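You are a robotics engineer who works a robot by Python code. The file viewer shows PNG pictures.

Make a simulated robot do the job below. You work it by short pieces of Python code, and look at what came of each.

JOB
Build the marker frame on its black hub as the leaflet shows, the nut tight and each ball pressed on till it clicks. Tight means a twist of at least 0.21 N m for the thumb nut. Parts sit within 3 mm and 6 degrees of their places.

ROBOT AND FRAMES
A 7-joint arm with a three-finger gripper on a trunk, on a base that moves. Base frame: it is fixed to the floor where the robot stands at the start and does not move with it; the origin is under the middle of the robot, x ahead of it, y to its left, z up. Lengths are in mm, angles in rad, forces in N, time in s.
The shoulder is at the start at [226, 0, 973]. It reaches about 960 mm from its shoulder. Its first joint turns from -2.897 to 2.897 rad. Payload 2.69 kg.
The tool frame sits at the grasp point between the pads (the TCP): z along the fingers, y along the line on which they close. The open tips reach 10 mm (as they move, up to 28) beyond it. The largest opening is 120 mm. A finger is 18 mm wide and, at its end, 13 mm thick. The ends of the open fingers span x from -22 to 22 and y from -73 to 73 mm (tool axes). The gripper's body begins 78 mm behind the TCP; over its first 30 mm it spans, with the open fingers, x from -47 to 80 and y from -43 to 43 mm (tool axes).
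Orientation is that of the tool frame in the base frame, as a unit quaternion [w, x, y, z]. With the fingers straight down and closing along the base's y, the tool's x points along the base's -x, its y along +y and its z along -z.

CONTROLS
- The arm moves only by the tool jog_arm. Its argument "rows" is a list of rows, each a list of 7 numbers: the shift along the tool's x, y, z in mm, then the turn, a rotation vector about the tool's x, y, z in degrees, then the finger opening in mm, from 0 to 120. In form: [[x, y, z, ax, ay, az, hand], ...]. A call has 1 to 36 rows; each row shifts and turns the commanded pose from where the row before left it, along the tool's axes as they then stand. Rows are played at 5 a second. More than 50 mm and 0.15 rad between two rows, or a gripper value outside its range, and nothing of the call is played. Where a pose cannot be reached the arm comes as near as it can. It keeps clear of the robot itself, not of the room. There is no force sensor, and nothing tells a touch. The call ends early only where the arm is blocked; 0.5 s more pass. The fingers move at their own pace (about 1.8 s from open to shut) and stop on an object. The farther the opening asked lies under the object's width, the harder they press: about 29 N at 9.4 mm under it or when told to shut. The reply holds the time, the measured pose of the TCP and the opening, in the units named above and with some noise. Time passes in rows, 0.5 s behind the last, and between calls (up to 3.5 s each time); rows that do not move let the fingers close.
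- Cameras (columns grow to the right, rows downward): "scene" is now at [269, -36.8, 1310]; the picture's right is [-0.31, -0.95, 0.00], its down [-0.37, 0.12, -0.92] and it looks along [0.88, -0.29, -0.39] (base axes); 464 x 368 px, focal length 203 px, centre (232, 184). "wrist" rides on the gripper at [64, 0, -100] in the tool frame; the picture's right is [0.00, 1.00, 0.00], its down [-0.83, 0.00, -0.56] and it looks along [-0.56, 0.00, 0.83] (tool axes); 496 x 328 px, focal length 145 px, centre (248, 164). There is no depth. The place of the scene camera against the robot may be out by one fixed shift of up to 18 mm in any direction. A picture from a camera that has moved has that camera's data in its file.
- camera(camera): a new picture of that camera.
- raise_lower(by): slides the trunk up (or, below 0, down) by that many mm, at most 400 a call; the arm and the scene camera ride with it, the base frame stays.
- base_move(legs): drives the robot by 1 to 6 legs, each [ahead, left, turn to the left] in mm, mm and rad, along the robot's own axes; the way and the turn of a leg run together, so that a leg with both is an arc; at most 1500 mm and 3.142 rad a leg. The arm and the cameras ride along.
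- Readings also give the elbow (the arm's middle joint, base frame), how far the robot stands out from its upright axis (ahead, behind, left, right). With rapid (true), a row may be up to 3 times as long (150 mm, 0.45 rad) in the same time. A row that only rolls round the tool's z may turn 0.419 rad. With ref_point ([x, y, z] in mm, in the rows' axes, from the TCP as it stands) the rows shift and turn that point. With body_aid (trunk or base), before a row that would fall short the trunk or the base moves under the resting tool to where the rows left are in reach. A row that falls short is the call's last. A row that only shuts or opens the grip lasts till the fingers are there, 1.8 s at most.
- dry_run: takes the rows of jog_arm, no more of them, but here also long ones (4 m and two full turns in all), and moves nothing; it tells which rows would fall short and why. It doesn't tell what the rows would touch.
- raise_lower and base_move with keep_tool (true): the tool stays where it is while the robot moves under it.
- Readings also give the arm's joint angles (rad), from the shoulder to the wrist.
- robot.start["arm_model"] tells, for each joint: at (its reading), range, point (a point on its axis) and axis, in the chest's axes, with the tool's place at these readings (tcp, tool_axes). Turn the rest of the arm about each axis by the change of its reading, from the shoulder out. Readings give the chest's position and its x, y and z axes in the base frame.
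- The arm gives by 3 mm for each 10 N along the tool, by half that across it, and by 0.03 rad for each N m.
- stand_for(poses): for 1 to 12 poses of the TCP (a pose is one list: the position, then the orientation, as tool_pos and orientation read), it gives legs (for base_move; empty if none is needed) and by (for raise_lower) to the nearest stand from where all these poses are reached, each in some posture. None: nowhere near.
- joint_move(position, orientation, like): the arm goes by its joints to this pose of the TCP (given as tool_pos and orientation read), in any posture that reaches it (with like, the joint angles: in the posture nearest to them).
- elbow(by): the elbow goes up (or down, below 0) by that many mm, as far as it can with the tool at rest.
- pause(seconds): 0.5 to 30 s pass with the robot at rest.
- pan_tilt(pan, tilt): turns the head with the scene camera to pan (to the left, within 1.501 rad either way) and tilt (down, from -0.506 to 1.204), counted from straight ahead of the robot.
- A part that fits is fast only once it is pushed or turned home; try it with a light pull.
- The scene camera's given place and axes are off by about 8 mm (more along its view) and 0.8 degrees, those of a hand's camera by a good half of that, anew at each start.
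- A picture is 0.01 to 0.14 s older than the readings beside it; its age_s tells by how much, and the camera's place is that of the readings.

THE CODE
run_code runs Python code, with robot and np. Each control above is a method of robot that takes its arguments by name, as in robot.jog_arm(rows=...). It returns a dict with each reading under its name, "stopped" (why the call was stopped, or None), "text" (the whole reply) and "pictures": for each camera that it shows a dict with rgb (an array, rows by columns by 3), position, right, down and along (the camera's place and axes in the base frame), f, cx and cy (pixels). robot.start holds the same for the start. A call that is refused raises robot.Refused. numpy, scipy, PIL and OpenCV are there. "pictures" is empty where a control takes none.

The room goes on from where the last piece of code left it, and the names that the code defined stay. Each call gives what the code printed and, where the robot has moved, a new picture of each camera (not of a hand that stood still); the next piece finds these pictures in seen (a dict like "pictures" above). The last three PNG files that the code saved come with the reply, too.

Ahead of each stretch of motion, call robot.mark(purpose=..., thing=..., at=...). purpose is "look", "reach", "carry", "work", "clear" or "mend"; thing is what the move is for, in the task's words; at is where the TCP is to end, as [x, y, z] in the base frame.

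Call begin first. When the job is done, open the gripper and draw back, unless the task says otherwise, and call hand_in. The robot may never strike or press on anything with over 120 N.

Request:
begin()

```text
The code runs in /workdir/runs/start0.
time: 0.0
tool_pos: [548.1, 173.9, 1087.5]
orientation: [0.0, 0.0, 1.0, 0.001]
finger_gap: 120.0
joint angles: [0.559, 2.028, -0.934, 1.787, 2.218, -2.011, 1.532]
elbow: [506.2, -141.5, 1150.3]
trunk travel left (down, up): [-550.0, 63.0]
robot x, y, heading: [-3.8, 0.5, 0.001]
stands out: [602.0, 306.0, 306.0, 306.0]
chest position: [125.6, 0.2, 973.2]
chest axes: [[1.0, 0.0, 0.0], [0.0, 1.0, 0.0], [0.0, 0.0, 1.0]]
head pan, tilt: [-0.314, 0.4]
at 0 s; pictures: scene, wrist
```

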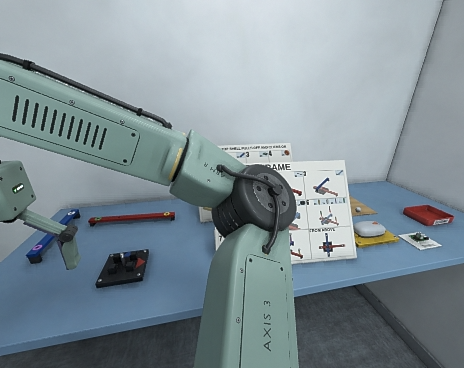

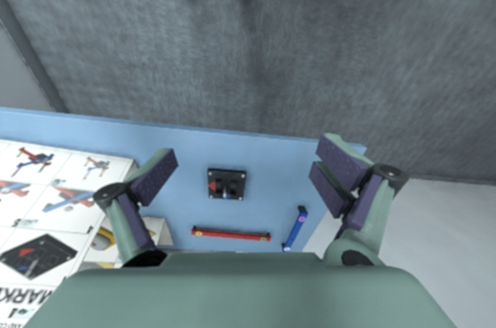

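```python
import json, os
from PIL import Image
print({k:v for k,v in robot.start.items() if k not in ('pictures',)})
for k,p in robot.start['pictures'].items():
    print(k,{a:b for a,b in p.items() if a!='rgb'})
def save(p,name,box=None,s=3):
    im=Image.fromarray(np.asarray(p['rgb']).astype(np.uint8))
    if box: im=im.crop(box)
    im=im.resize((int(im.width*s),int(im.height*s)),Image.LANCZOS); im.save(name)
save(robot.start['pictures']['scene'],'a.png')
save(robot.start['pictures']['wrist'],'b.png')
print([m for m in dir(robot) if not m.startswith('_')])
```

```text
{'stopped': None, 'text': 'time: 0.0\ntool_pos: [548.1, 173.9, 1087.5]\norientation: [0.0, 0.0, 1.0, 0.001]\nfinger_gap: 120.0\njoint angles: [0.559, 2.028, -0.934, 1.787, 2.218, -2.011, 1.532]\nelbow: [506.2, -141.5, 1150.3]\ntrunk travel left (down, up): [-550.0, 63.0]\nrobot x, y, heading: [-3.8, 0.5, 0.001]\nstands out: [602.0, 306.0, 306.0, 306.0]\nchest position: [125.6, 0.2, 973.2]\nchest axes: [[1.0, 0.0, 0.0], [0.0, 1.0, 0.0], [0.0, 0.0, 1.0]]\nhead pan, tilt: [-0.314, 0.4]', 'time': 0.0, 'tool_pos': [548.1, 173.9, 1087.5], 'orientation': [0.0, 0.0, 1.0, 0.001], 'finger_gap': 120.0, 'joint angles': [0.559, 2.028, -0.934, 1.787, 2.218, -2.011, 1.532], 'elbow': [506.2, -141.5, 1150.3], 'trunk travel left (down, up)': [-550.0, 63.0], 'robot x, y, heading': [-3.8, 0.5, 0.001], 'stands out': [602.0, 306.0, 306.0, 306.0], 'chest position': [125.6, 0.2, 973.2], 'chest axes': [[1.0, 0.0, 0.0], [0.0, 1.0, 0.0], [0.0, 0.0, 1.0]], 'head pan, tilt': [-0.314, 0.4], 'arm_model': {'at': [0.55798, 2.02842, -0.93358, 1.78792, 2.21866, -2.0101, 1.5331], 'range': [[-2.86234, 2.86234], [-1.15192, 2.16421], [-2.56563, 2.56563], [0.03491, 2.56563], [-2.86234, 2.86234], [-2.00713, 2.00713], [-3.00197, 3.00197]], 'point':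 [[100.0, 0.0, 100.0], [100.0, 0.0, 0.0], [182.2, -51.3, 47.7], [381.1, -142.1, 177.9], [412.8, -48.0, 246.2], [421.1, 173.3, 350.6], [421.1, 173.3, 280.6]], 'axis': [[0.0, 0.0, -1.0], [-0.5295, -0.8483, 0.0], [0.761, -0.475, 0.4418], [-0.6163, -0.3167, 0.721], [0.034, 0.904, 0.4261], [0.9993, -0.0378, 0.0005], [0.0006, 0.0009, -1.0]], 'slides': [False, False, False, False, False, False, False], 'tcp': [421.2, 173.5, 115.2], 'tool_axes': [[-1.0, 0.0001, -0.0006], [0.0001, 1.0, 0.0009], [0.0006, 0.0009, -1.0]]}}
scene {'position': array([ 269. ,  -36.8, 1310. ]), 'right': array([-0.3096, -0.9509,  0.    ]), 'down': array([-0.3699,  0.1205, -0.9212]), 'along': array([ 0.876 , -0.2853, -0.389 ]), 'f': 202.9, 'cx': 232.0, 'cy': 184.0, 'age_s': 0.023}
wrist {'position': array([ 481.8,  174.6, 1187.7]), 'right': array([-5.8e-03,  1.0e+00,  4.0e-04]), 'down': array([0.8311, 0.0046, 0.5561]), 'along': array([ 0.5561,  0.0036, -0.8311]), 'f': 144.6, 'cx': 248.0, 'cy': 164.0, 'age_s': 0.043}
['Refused', 'start']
at 0 s; pictures: a.png, b.png
```

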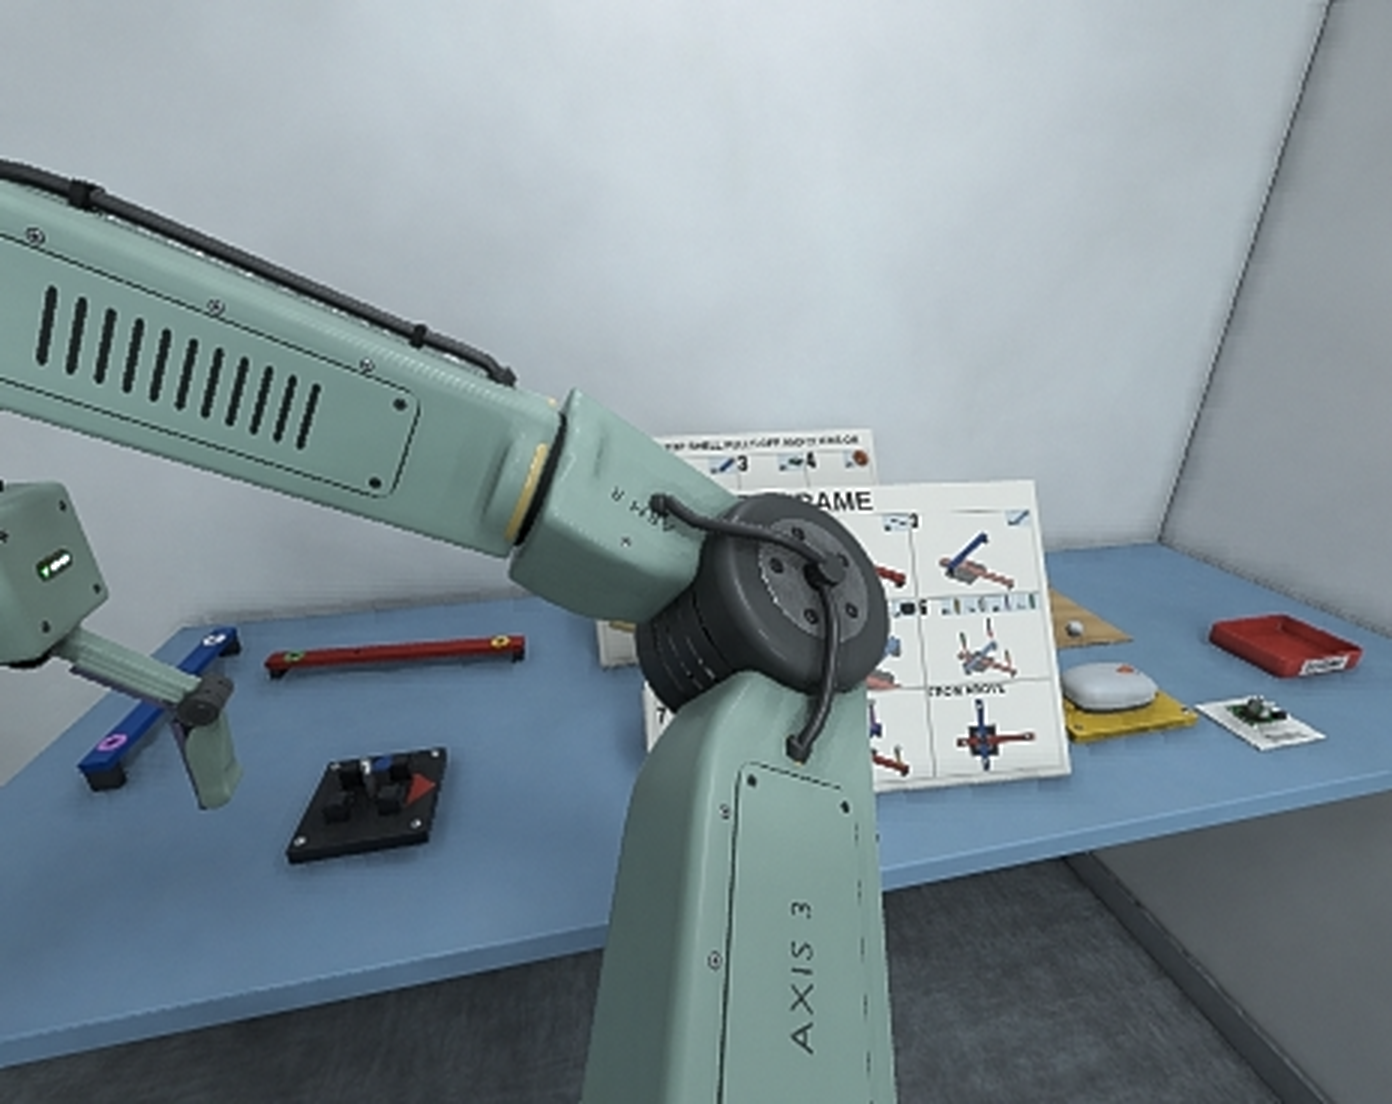

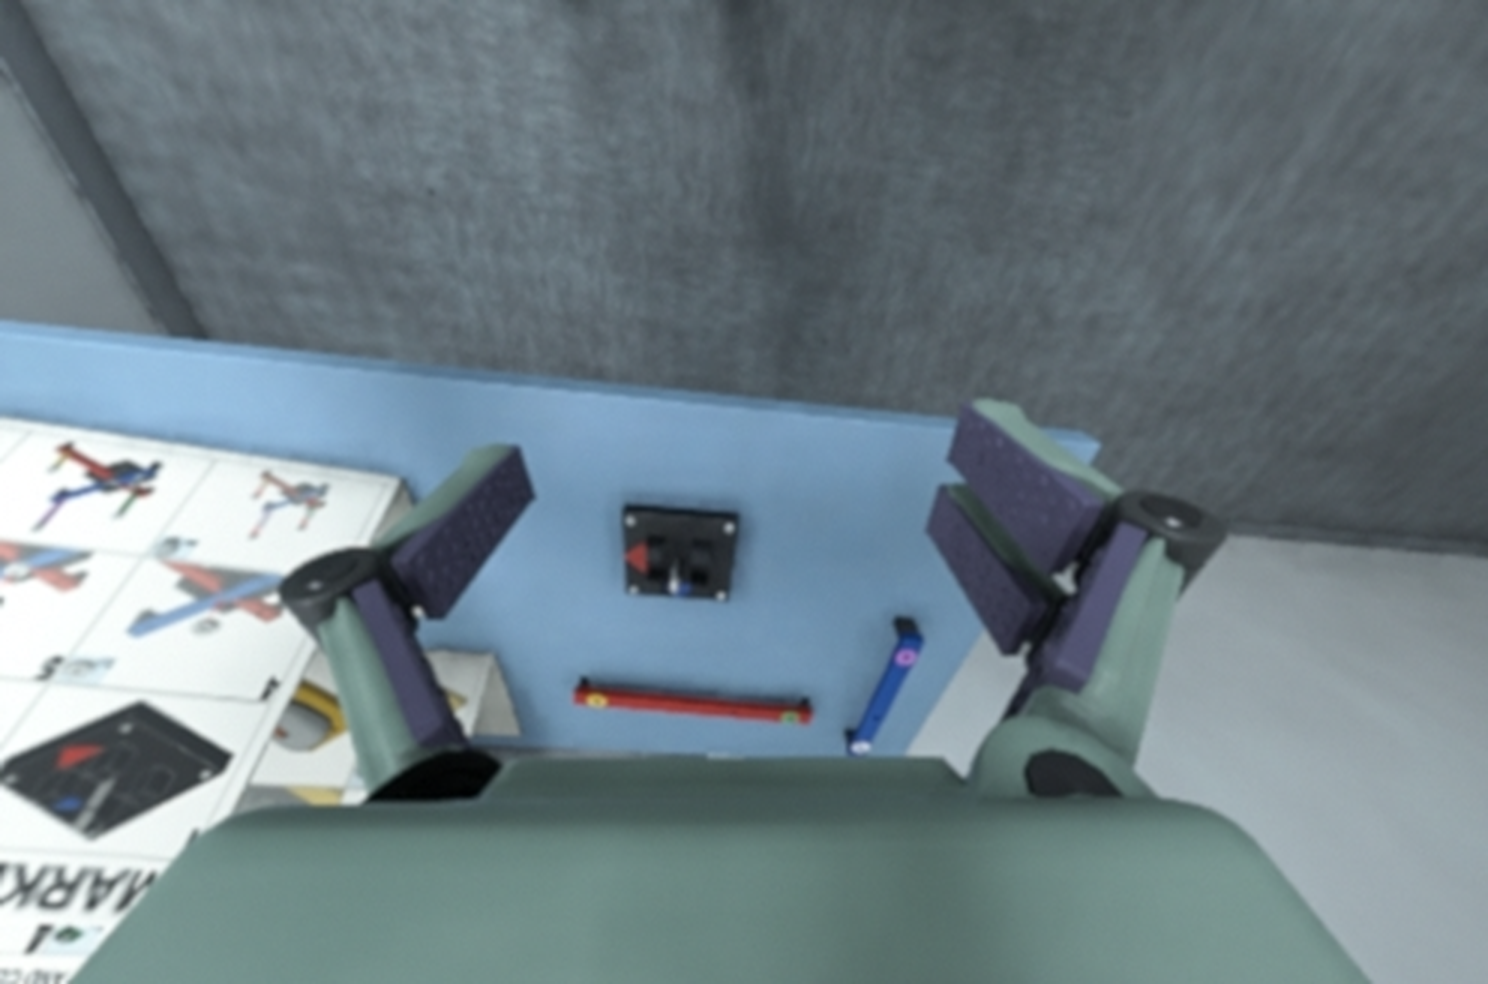

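```python
robot.mark(purpose="look", thing="parts of the marker frame", at=[548,174,1087])
r=robot.pan_tilt(pan=0.75,tilt=0.55)
print(r['text'])
p=robot.camera(camera="scene")['pictures']['scene']
S1=p
save(p,'a.png')
```

```text
time: 1.7
tool_pos: [548.1, 173.9, 1087.5]
orientation: [0.0, 0.0, 1.0, 0.001]
finger_gap: 120.0
joint angles: [0.559, 2.028, -0.934, 1.787, 2.218, -2.011, 1.532]
elbow: [506.2, -141.5, 1150.3]
trunk travel left (down, up): [-550.0, 63.0]
robot x, y, heading: [-3.8, 0.5, 0.001]
stands out: [602.0, 306.0, 306.0, 306.0]
chest position: [125.6, 0.2, 973.2]
chest axes: [[1.0, 0.0, 0.0], [0.0, 1.0, 0.0], [0.0, 0.0, 1.0]]
head pan, tilt: [0.749, 0.55]
at 2 s; pictures: scene, wrist, a.png
```

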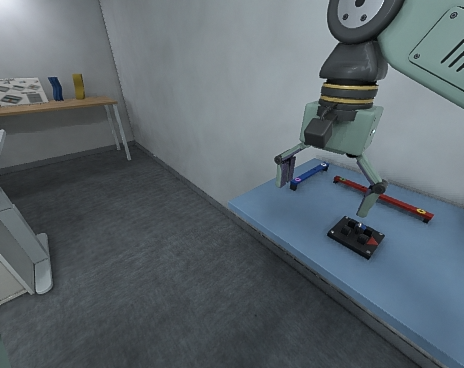

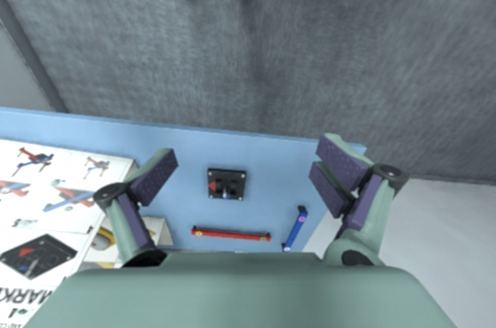

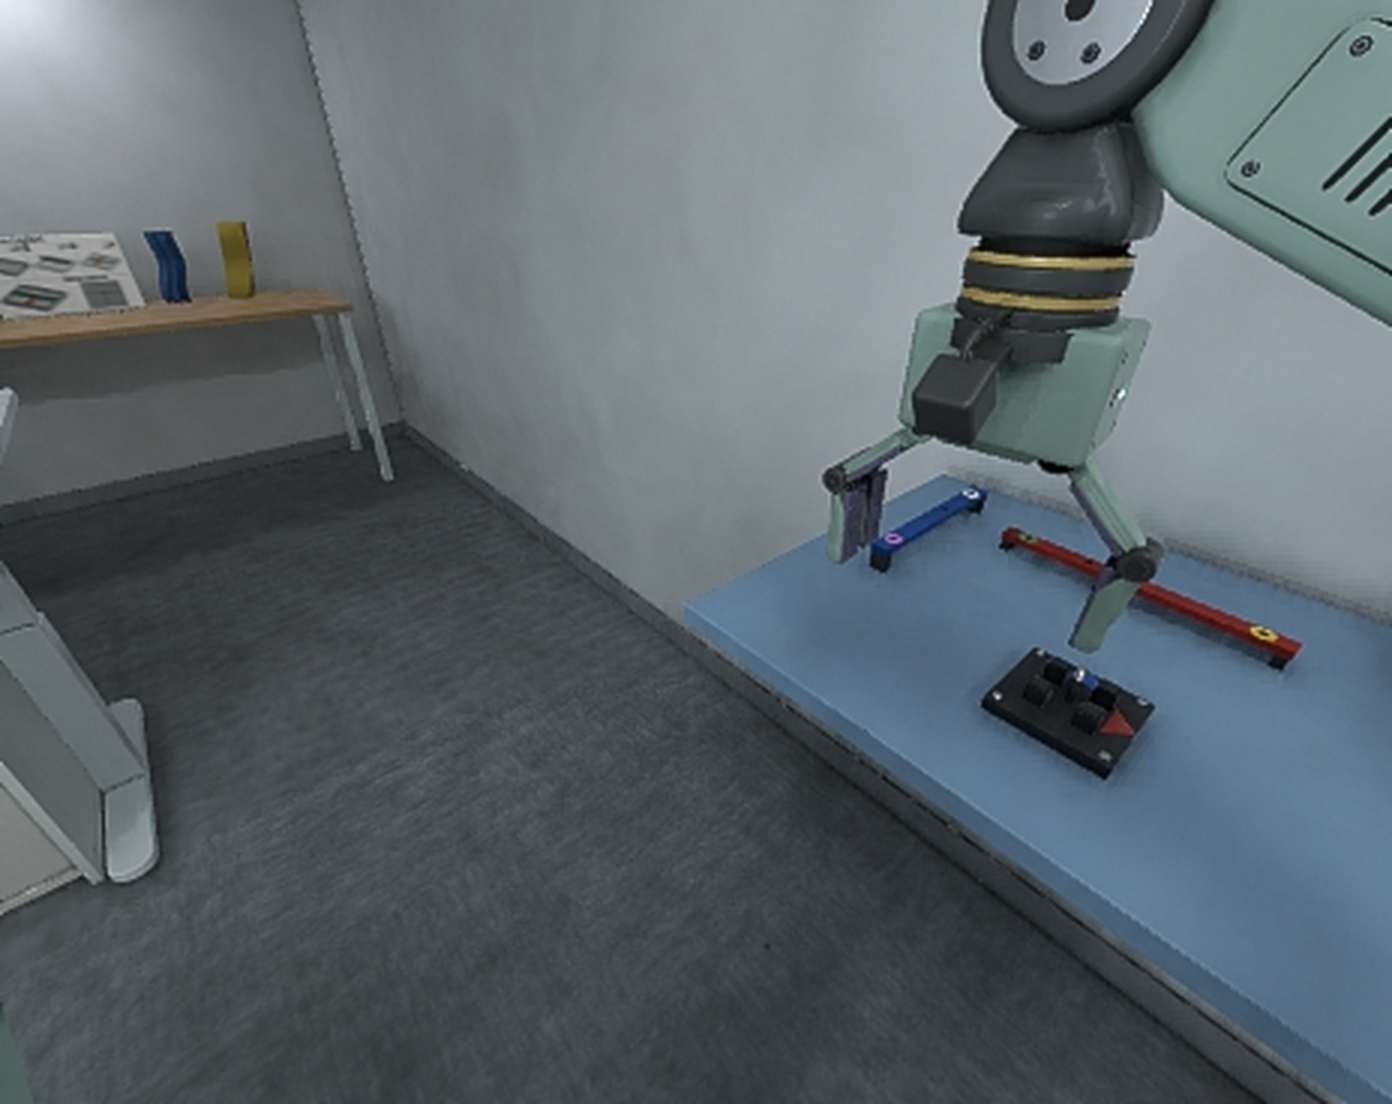

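```python
robot.mark(purpose="look", thing="parts of the marker frame", at=[548,174,1087])
r=robot.pan_tilt(pan=1.5,tilt=0.35)
p=robot.camera(camera="scene")['pictures']['scene']
S2=p
save(p,'a.png')
```

```text
at 3 s; pictures: scene, wrist, a.png
```

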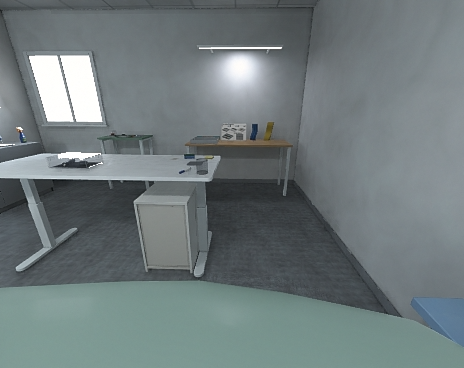

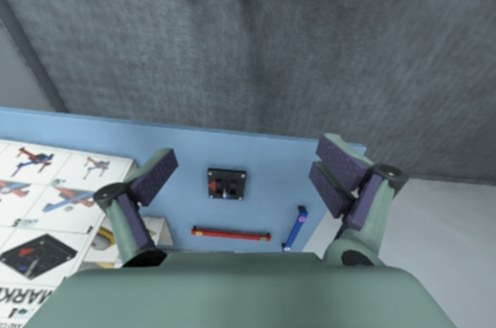

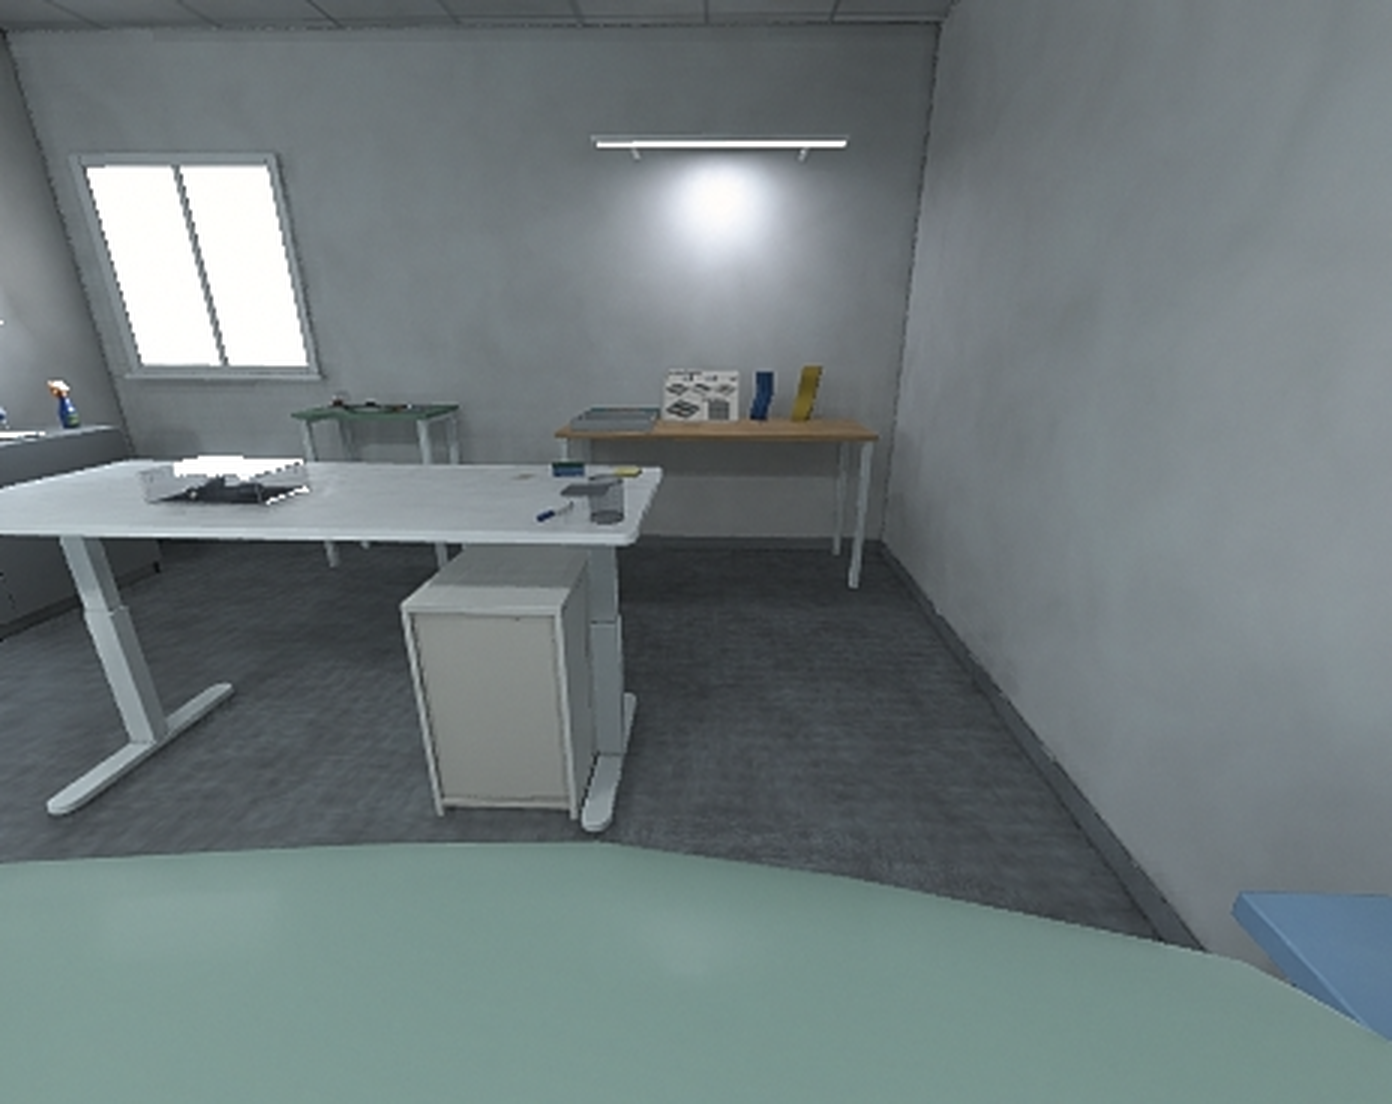

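```python
def avg(cam,n=6):
    ps=[robot.camera(camera=cam)['pictures'][cam] for i in range(n)]
    p=dict(ps[-1]); p['rgb']=np.mean([np.asarray(q['rgb'],float) for q in ps],0)
    return p
S2=avg('scene',6)
save(S2,'a.png',(85,115,165,165),14)
save(S2,'b.png',(175,110,305,185),10)
print({a:b for a,b in S2.items() if a!='rgb'})
```

```text
{'position': array([ 164.7,  119.5, 1315.7]), 'right': array([ 0.9974, -0.0723,  0.    ]), 'down': array([-0.0249, -0.3437, -0.9388]), 'along': array([ 0.0679,  0.9363, -0.3446]), 'f': 202.9, 'cx': 232.0, 'cy': 184.0, 'age_s': 0.015}
at 3 s; pictures: a.png, b.png
```

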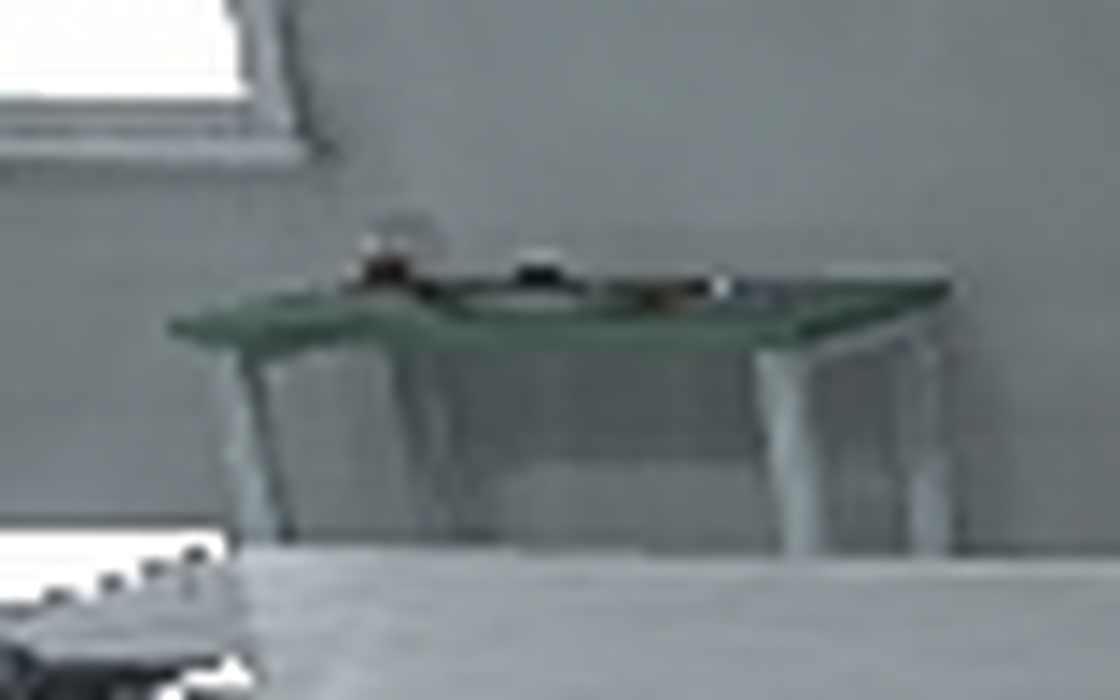

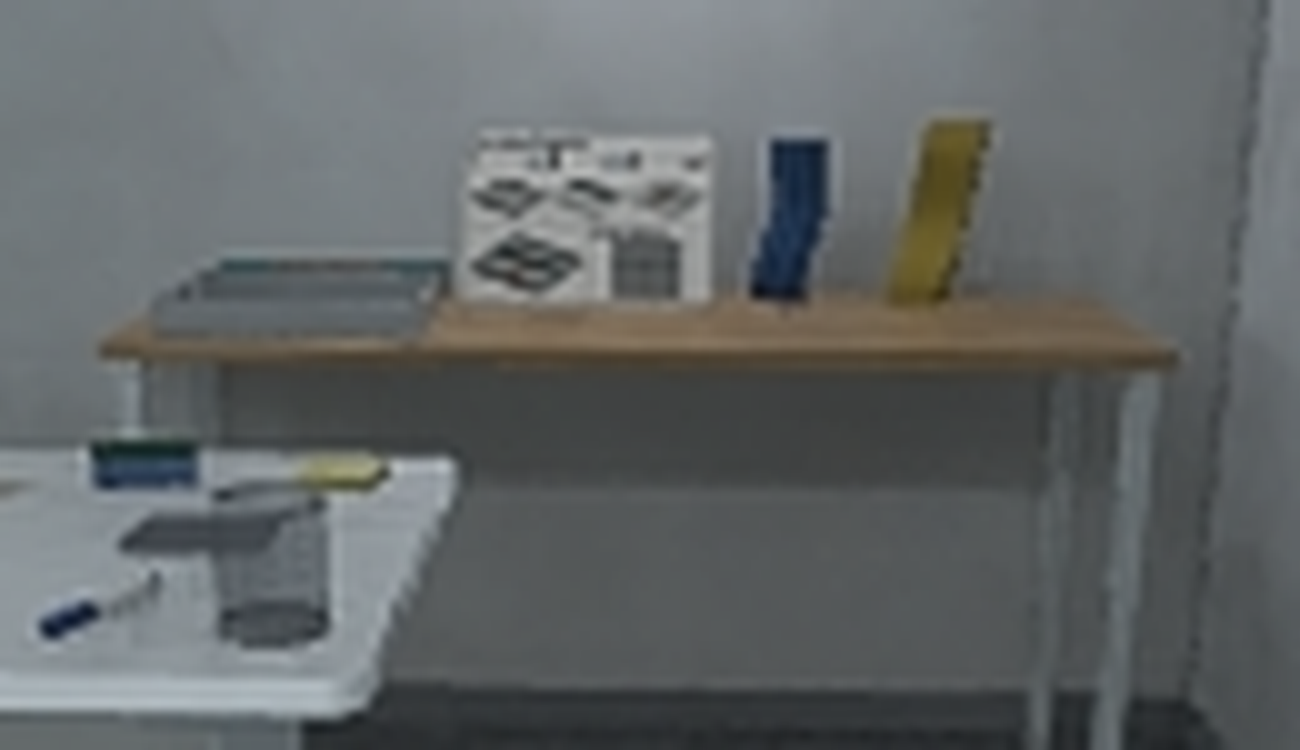

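```python
robot.mark(purpose="look", thing="parts of the marker frame", at=[548,174,1087])
r=robot.pan_tilt(pan=-1.35,tilt=0.45)
S3=avg('scene',4)
save(S3,'a.png')
```

```text
at 6 s; pictures: scene, wrist, a.png
```

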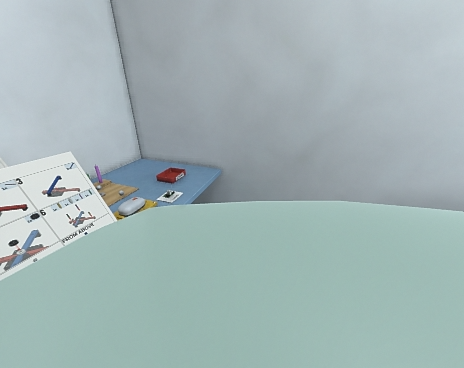

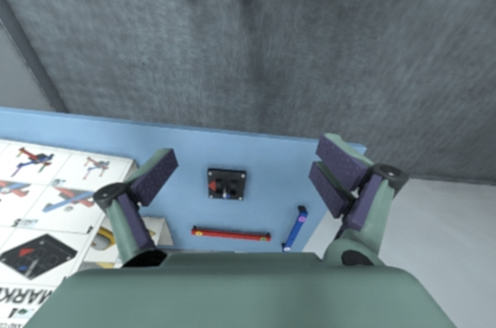

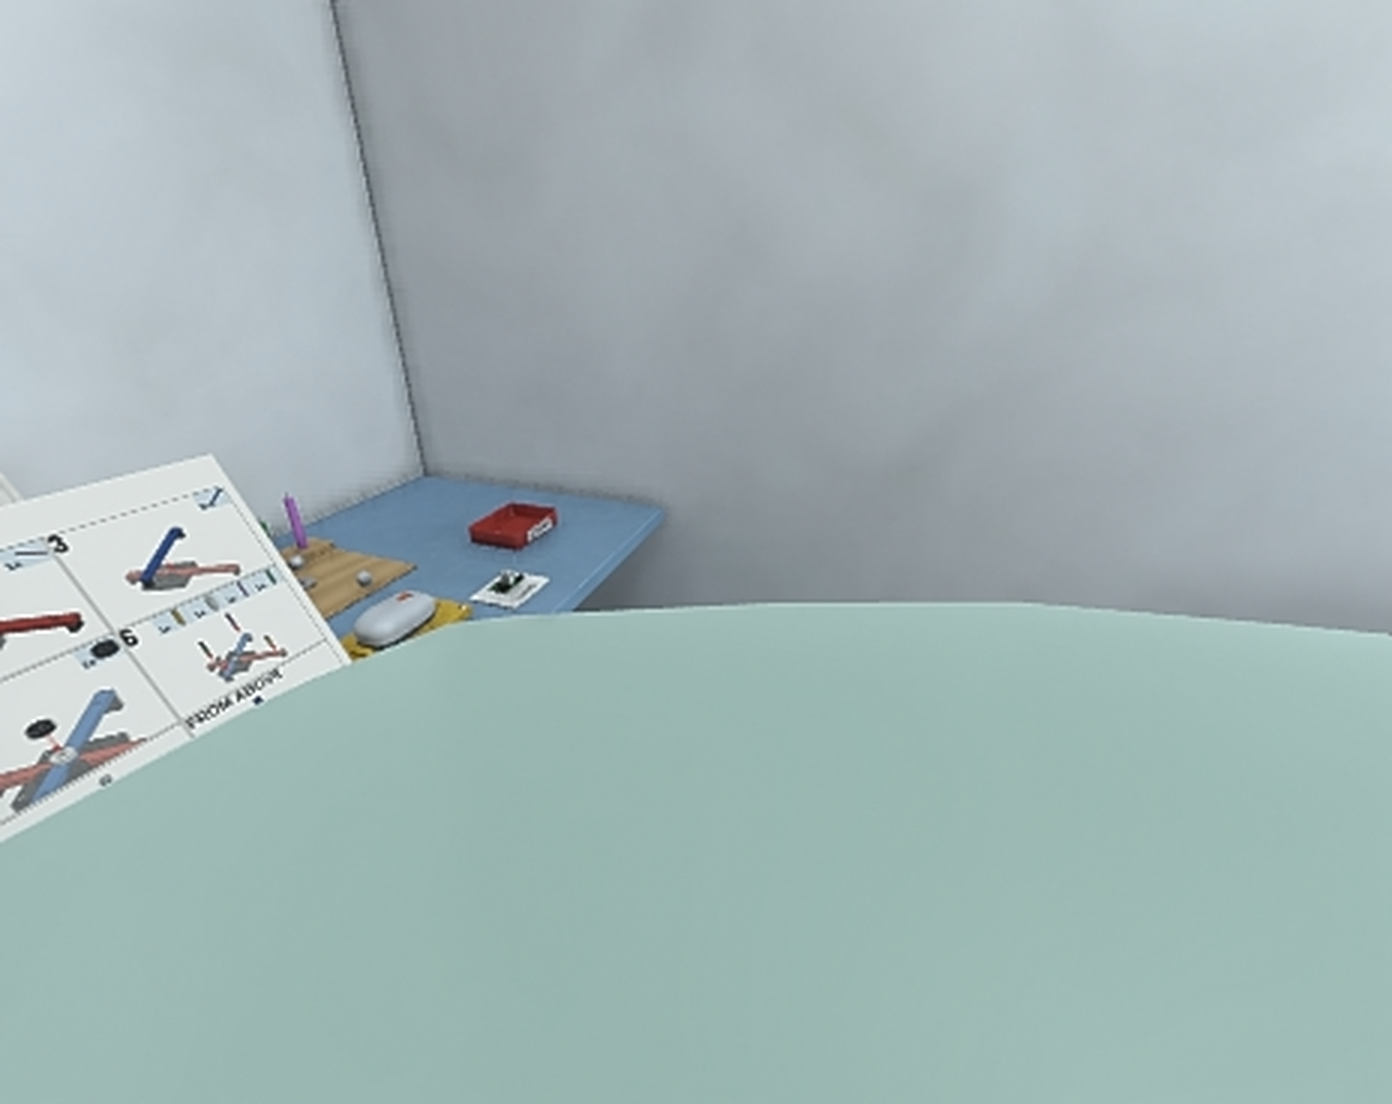

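```python
from scipy.spatial.transform import Rotation as Rot
np.set_printoptions(precision=2,suppress=True,linewidth=150)
S0=robot.start['pictures']['scene']; W0=robot.start['pictures']['wrist']
def ray(p,u,v):
    d=np.array(p['along'])+np.array(p['right'])*(u-p['cx'])/p['f']+np.array(p['down'])*(v-p['cy'])/p['f']
    return np.array(p['position'],float),d/np.linalg.norm(d)
def tri(obs):
    A=np.zeros((3,3));b=np.zeros(3);R=[]
    for p,u,v in obs:
        o,d=ray(p,u,v);M=np.eye(3)-np.outer(d,d);A+=M;b+=M@o;R.append((o,M))
    x=np.linalg.solve(A,b)
    return x,[round(float(np.linalg.norm(M@(x-o))),1) for o,M in R]
def onz(p,u,v,z):
    o,d=ray(p,u,v);return o+d*(z-o[2])/d[2]
def proj(p,X):
    d=np.asarray(X,float)-p['position'];z=d@p['along']
    return np.stack([p['cx']+p['f']*(d@p['right'])/z,p['cy']+p['f']*(d@p['down'])/z],-1)
T=lambda p,u,v:(p,u/3,v/3)
print('yellow',tri([T(S0,501,641),T(S1,1264,633),T(W0,597,700)]))
print('green',tri([T(S0,294,657),T(S1,1027,539),T(W0,791,717)]))
print('pink',tri([T(S0,111,742),T(S1,894,538),T(W0,906,657)]))
print('white',tri([T(S0,213,638),T(S1,972,494),T(W0,861,746)]))
print('screw nl',tri([T(S0,299,842),T(S1,997,695),T(W0,728,527)]))
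print('screw nr',tri([T(S0,416,824),T(S1,1104,755),T(W0,630,521)]))
print('screw fr',tri([T(S0,435,754),T(S1,1143,702),T(W0,633,590)]))
print('screw fl',tri([T(S0,333,765),T(S1,1040,653),T(W0,721,595)]))
print('table corner',tri([T(S1,686,604),T(W0,1098,441),T(S2,1238,893)]))
print('leaflet TR',tri([T(S0,1033,481),T(S3,211,455)]))
print('ball',tri([T(S0,1075,628),T(S3,364,578)]))
print('tableFR',tri([T(S0,1160,543),T(S3,425,476)]))
```

```text
yellow (array([1005.73,  -10.61,  886.33]), [5.4, 7.6, 7.8])
green (array([1024.42,  232.52,  896.65]), [5.7, 6.3, 7.9])
pink (array([837.64, 324.73, 940.53]), [5.2, 1.8, 6.0])
white (array([1050.75,  319.51,  921.78]), [7.9, 5.5, 10.4])
screw nl (array([717.19, 157.55, 895.41]), [2.6, 6.0, 5.5])
screw nr (array([720.59,  69.97, 883.52]), [3.2, 7.2, 5.6])
screw fr (array([809.79,  59.98, 883.5 ]), [3.2, 7.8, 6.7])
screw fl (array([804.1 , 148.74, 895.54]), [4.8, 6.9, 7.3])
table corner (array([639.11, 461.69, 878.89]), [4.6, 3.6, 1.3])
leaflet TR (array([ 714.77, -529.39, 1144.25]), [2.1, 2.1])
ball (array([ 767.6 , -711.93,  918.17]), [2.5, 2.5])
tableFR (array([  965.71, -1129.26,   907.27]), [2.4, 2.4])
at 6 s; pictures: none, as the robot has not moved
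```

```python
AM=robot.start['arm_model']
Q0=np.array(AM['at']);PT=np.array(AM['point']);AX=np.array(AM['axis']);AX/=np.linalg.norm(AX,axis=1)[:,None];RNG=np.array(AM['range'])
TA=np.array(AM['tool_axes']).T
def fk(q,chest=np.zeros(3),head=0.):
    R=Rot.from_euler('z',head).as_matrix();t=np.array(chest,float);pts=[];axs=[]
    for i in range(7):
        pts.append(R@PT[i]+t);axs.append(R@AX[i])
        Ri=Rot.from_rotvec(AX[i]*(q[i]-Q0[i])).as_matrix()
        t=t+R@(PT[i]-Ri@PT[i]);R=R@Ri
    return R@np.array(AM['tcp'])+t,R@TA,np.array(pts),np.array(axs)
print(fk(np.array([0,np.pi/2,0,0,0,0,0])))
for z in (870,885):
    print(z,'front edge',[onz(S0,u/3,v/3,z) for u,v in [(0,1040),(600,922),(890,868),(1390,772)]])
    print('  back',[onz(S0,u/3,v/3,z) for u,v in [(183,628),(590,595),(1160,543)]])
    print('  leaflet bottom',[onz(S0,u/3,v/3,z) for u,v in [(875,797),(1068,778)]],onz(W0,415/3,500/3,z))
    print('  leaflet2 bottom',onz(S0,601/3,668/3,z),onz(W0,520/3,735/3,z),onz(W0,478/3,735/3,z))
    print('  board',[onz(S3,u/3,v/3,z) for u,v in [(415,567),(320,540),(325,620)]])
print(tri([T(S0,873,429),T(S3,2,475)]))
```

```text
(array([1055.5 ,    0.11,   -0.07]), array([[-0.,  0.,  1.],
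       [ 0.,  1., -0.],
       [-1.,  0., -0.]]), array([[100.  ,   0.  , 100.  ],
       [100.  ,   0.  ,   0.  ],
       [208.  ,   0.  ,  -0.02],
       [460.02,  -0.06,  35.22],
       [575.27,   0.03,  -0.03],
       [820.1 ,   0.04,   0.01],
       [890.1 ,   0.08,  -0.06]]), array([[ 0.,  0., -1.],
       [-0., -1.,  0.],
       [ 1., -0., -0.],
       [-0., -1., -0.],
       [ 1., -0., -0.],
       [-0., -1., -0.],
       [ 1., -0., -0.]]))
870 front edge [array([633.26, 313.86, 870.  ]), array([593.56, -65.59, 870.  ]), array([ 565.96, -303.57,  870.  ]), array([ 506.28, -844.89,  870.  ])]
  back [array([1221.2 ,  426.88,  870.  ]), array([1144.77, -144.55,  870.  ]), array([ 1025.58, -1222.94,   870.  ])]
  leaflet bottom [array([ 637.36, -335.87,  870.  ]), array([ 599.71, -531.37,  870.  ])] [ 704.59 -117.4   870.  ]
  leaflet2 bottom [ 934.45 -125.59  870.  ] [1108.06 -137.23  870.  ] [1108.36 -196.38  870.  ]
  board [array([ 792.98, -840.17,  870.  ]), array([1013.62, -893.46,  870.  ]), array([ 813.64, -678.06,  870.  ])]
885 front edge [array([620.84, 301.9 , 885.  ]), array([582.5 , -64.61, 885.  ]), array([ 555.83, -294.48,  885.  ]), array([ 498.19, -817.34,  885.  ])]
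  back [array([1188.74,  411.07,  885.  ]), array([1114.91, -140.88,  885.  ]), array([  999.79, -1182.5 ,   885.  ])]
  leaflet bottom [array([ 624.8 , -325.68,  885.  ]), array([ 588.44, -514.51,  885.  ])] [ 694.07 -103.62  885.  ]
  leaflet2 bottom [ 911.77 -122.57  885.  ] [1078.5 -122.5  885. ] [1078.78 -178.86  885.  ]
  board [array([ 771.85, -815.09,  885.  ]), array([ 984.86, -866.53,  885.  ]), array([ 791.8 , -658.58,  885.  ])]
(array([ 972.69, -519.63, 1127.64]), [16.1, 16.1])
at 6 s; pictures: none, as the robot has not moved
```

```python
W0a=avg('wrist',10)
im=Image.fromarray(W0a['rgb'].astype(np.uint8)).crop((0,130,150,328)).rotate(180); im.resize((900,1188),Image.BICUBIC).save('a.png')
save(S0,'b.png',(280,155,365,270),10)
save(S1,'c.png',(280,150,440,265),8)
```

```text
at 6 s; pictures: a.png, b.png, c.png
```

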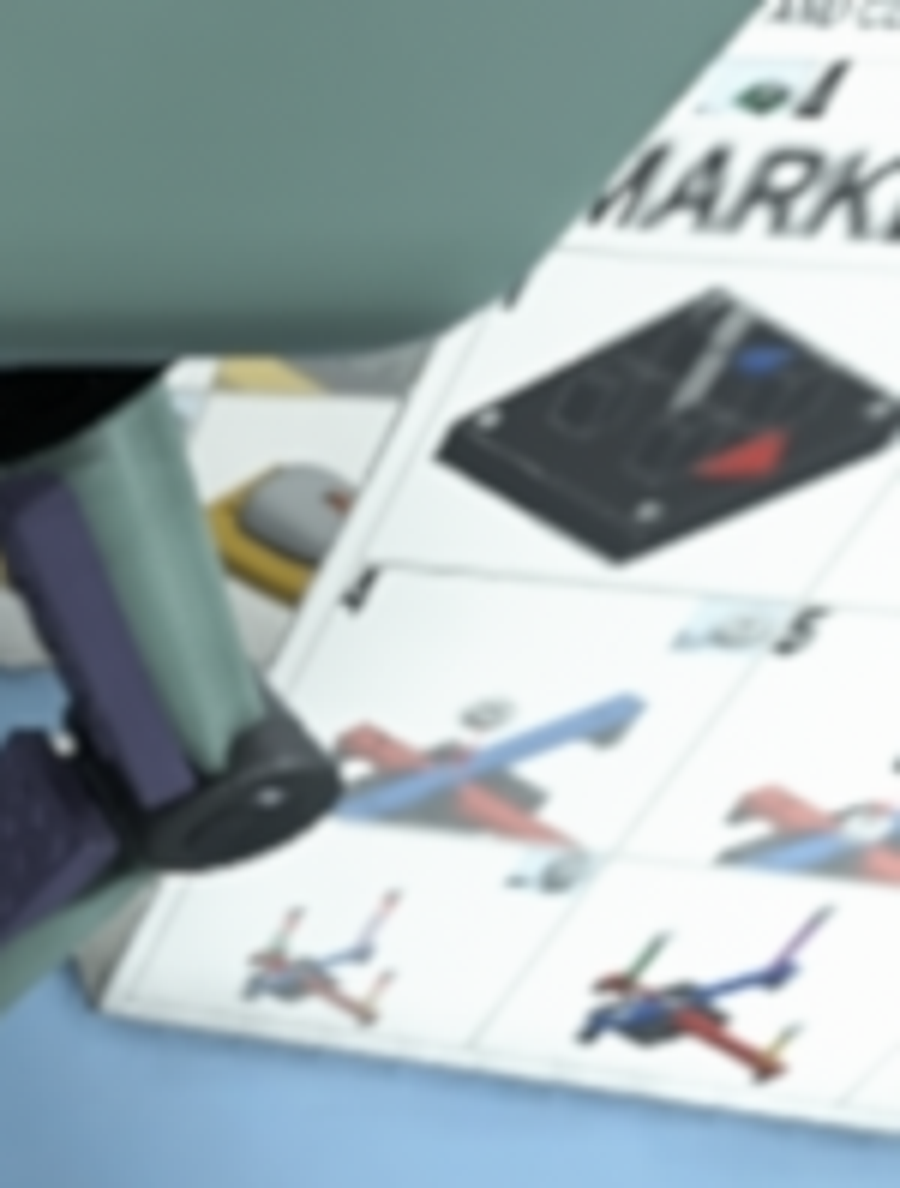

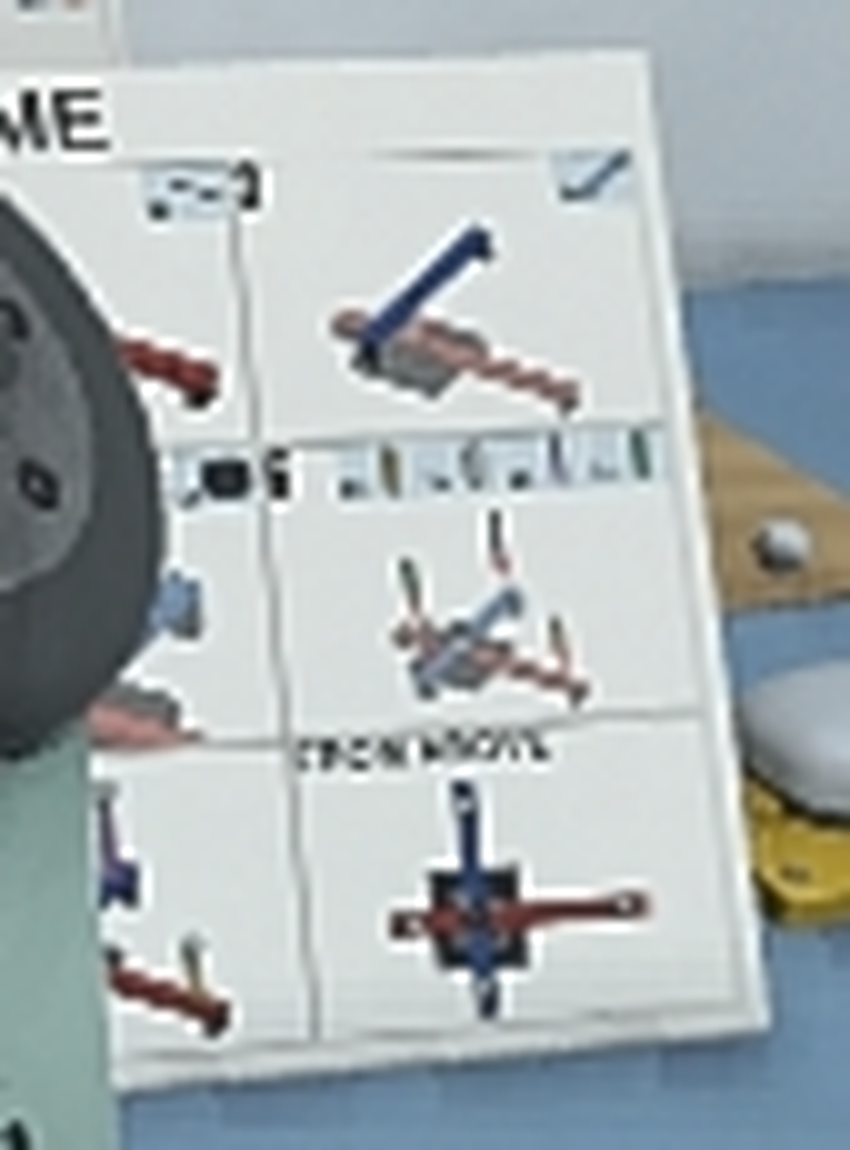

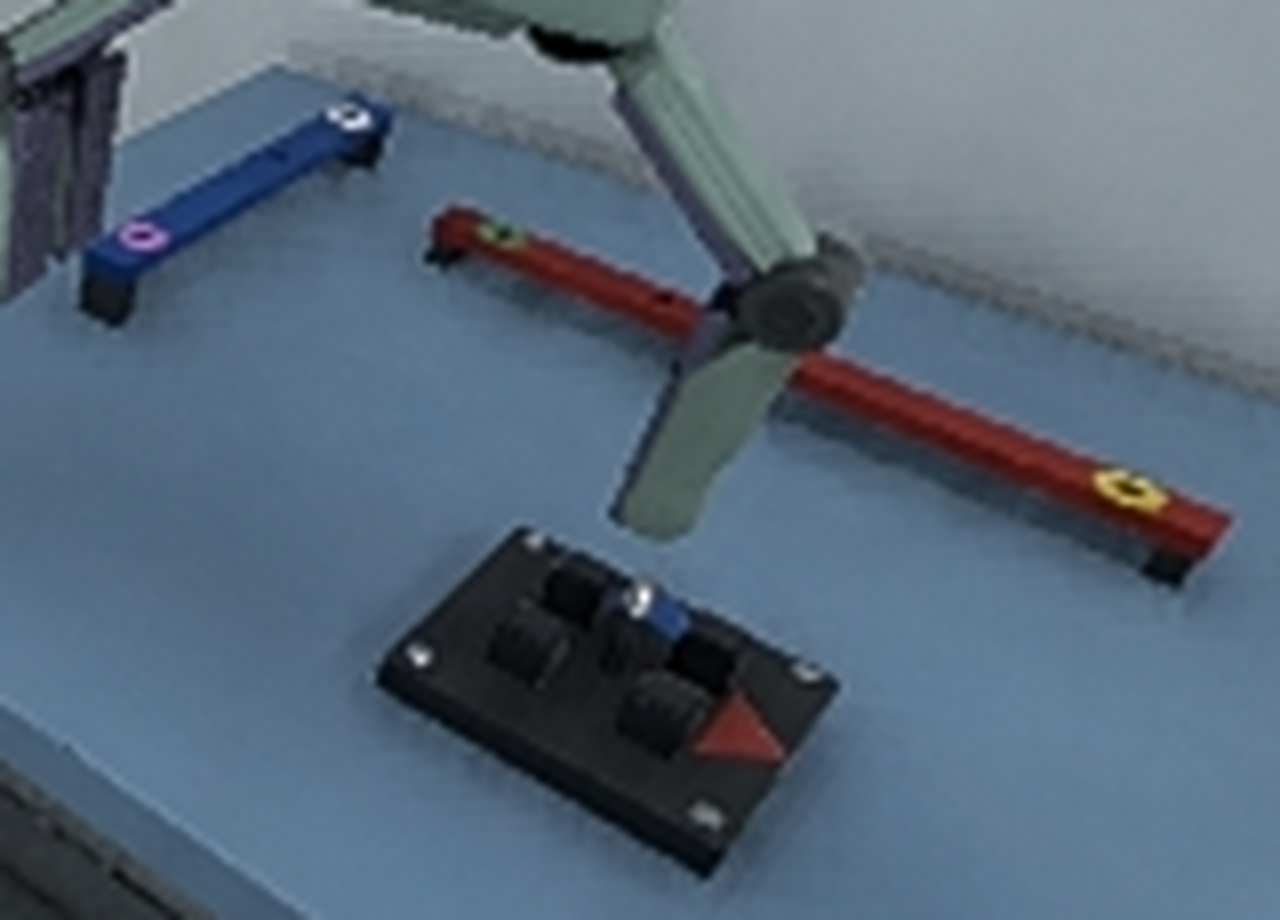

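```python
LOG=[]   # pictures with their readings
ST={}
def upd(r):
    for k in ('tool_pos','orientation','finger_gap','joint angles','elbow','robot x, y, heading','chest position','trunk travel left (down, up)','time','head pan, tilt'):
        if k in r: ST[k]=r[k]
    return r
def quatR(q): return Rot.from_quat([q[1],q[2],q[3],q[0]]).as_matrix()
def cur(): return np.array(ST['tool_pos'],float),quatR(ST['orientation'])
def Rdown(yaw):
    # tool pointing down, tool x at azimuth yaw (deg)
    a=np.radians(yaw);x=np.array([np.cos(a),np.sin(a),0]);z=np.array([0,0,-1.]);return np.stack([x,np.cross(z,x),z],1)
def show(r=None):
    p,R=cur()
    print('t',ST['time'],'tcp',p,'yaw %.2f'%np.degrees(np.arctan2(R[1,0],R[0,0])),'z-axis',np.round(R[:,2]*1000),'gap',ST['finger_gap'],'q',ST['joint angles'],'elbow',ST['elbow'],'base',ST['robot x, y, heading'],'chest z',ST['chest position'][2], 'STOP '+str(r['stopped']) if r and r.get('stopped') else '')
robot.mark(purpose="reach", thing="red bar", at=[690,250,1150])
r=upd(robot.raise_lower(by=55))
r=upd(robot.base_move(legs=[[140,125,-0.10]]));print(r['text'])
r=upd(robot.pan_tilt(pan=0.1,tilt=0.75))
rr=robot.camera(camera='wrist');print(rr['text']); print(rr.keys())
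```

```text
time: 9.3
tool_pos: [707.6, 236.0, 1142.1]
orientation: [-0.001, 0.05, 0.999, -0.001]
finger_gap: 120.0
joint angles: [0.559, 2.032, -0.934, 1.784, 2.22, -2.011, 1.531]
elbow: [635.2, -73.2, 1206.2]
trunk travel left (down, up): [-603.0, 10.0]
robot x, y, heading: [146.7, 122.5, -0.097]
stands out: [602.0, 306.0, 306.0, 306.0]
chest position: [271.2, 103.9, 1025.5]
chest axes: [[0.9951, -0.0985, -0.0001], [0.0985, 0.9951, -0.0002], [0.0001, 0.0002, 1.0]]
head pan, tilt: [-1.349, 0.452]
taken
dict_keys(['stopped', 'text', 'taken', 'pictures'])
at 11 s; pictures: scene, wrist
```

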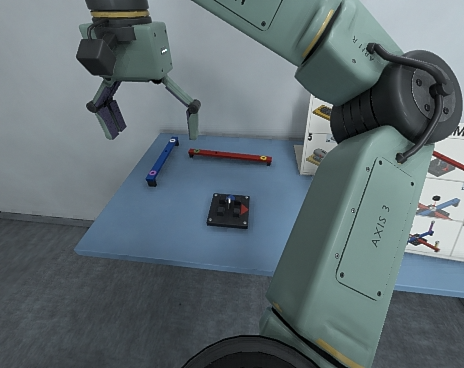

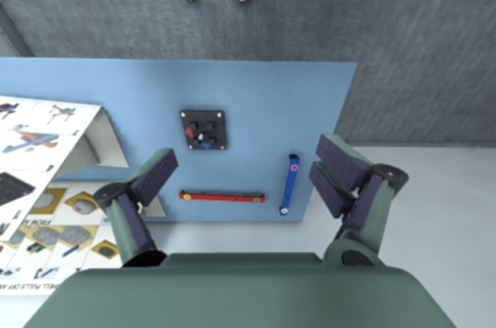

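```python
def snap(cam='wrist',n=6,tag=''):
    p=avg(cam,n);p['tcp'],p['R']=cur();p['gap']=ST['finger_gap'];p['cam']=cam;p['tag']=tag;p['base']=list(ST['robot x, y, heading'])
    LOG.append(p);p['id']=len(LOG)-1;return p
from PIL import ImageDraw
def zoom(p,name,box,s=8,grid=10,marks=None,gain=1.0,gamma=1.0):
    a=np.clip(255*(np.asarray(p['rgb'],float)*gain/255)**gamma,0,255).astype(np.uint8)
    im=Image.fromarray(a).crop(box);im=im.resize((im.width*s,im.height*s),Image.BICUBIC);d=ImageDraw.Draw(im)
    if grid:
        for u in range((box[0]//grid+1)*grid,box[2],grid):
            x=(u-box[0])*s;d.line([(x,0),(x,8)],fill=(255,255,0));d.text((x+2,8),str(u),fill=(255,255,0))
        for v in range((box[1]//grid+1)*grid,box[3],grid):
            y=(v-box[1])*s;d.line([(0,y),(8,y)],fill=(255,255,0));d.text((10,y-4),str(v),fill=(255,255,0))
    if marks is not None:
        for u,v in marks:
            x=(u-box[0])*s;y=(v-box[1])*s;d.line([(x-5,y),(x+5,y)],fill=(0,255,0));d.line([(x,y-5),(x,y+5)],fill=(0,255,0))
    im.save(name)
Wa=snap();Sa=snap('scene')
zoom(Wa,'a.png',(165,95,315,225),8);zoom(Sa,'b.png',(135,125,285,240),8)
print({a:b for a,b in Wa.items() if a!='rgb'})
print({a:b for a,b in Sa.items() if a!='rgb'})
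```

```text
{'position': array([ 642.6,  242.1, 1242.5]), 'right': array([0.09, 1.  , 0.  ]), 'down': array([ 0.83, -0.08,  0.56]), 'along': array([ 0.56, -0.05, -0.83]), 'f': 144.6, 'cx': 248.0, 'cy': 164.0, 'age_s': 0.022, 'tcp': array([ 708. ,  236.1, 1142.2]), 'R': array([[-1. ,  0.1,  0. ],
       [ 0.1,  1. ,  0. ],
       [ 0. ,  0. , -1. ]]), 'gap': 120.0, 'cam': 'wrist', 'tag': '', 'base': [147.1, 122.8, -0.097], 'id': 0}
{'position': array([ 405.2,  102. , 1323.7]), 'right': array([ 0., -1.,  0.]), 'down': array([-0.68, -0.  , -0.73]), 'along': array([ 0.73,  0.  , -0.68]), 'f': 202.9, 'cx': 232.0, 'cy': 184.0, 'age_s': 0.035, 'tcp': array([ 708. ,  236.1, 1142.2]), 'R': array([[-1. ,  0.1,  0. ],
       [ 0.1,  1. ,  0. ],
       [ 0. ,  0. , -1. ]]), 'gap': 120.0, 'cam': 'scene', 'tag': '', 'base': [147.1, 122.8, -0.097], 'id': 1}
at 11 s; pictures: a.png, b.png
```

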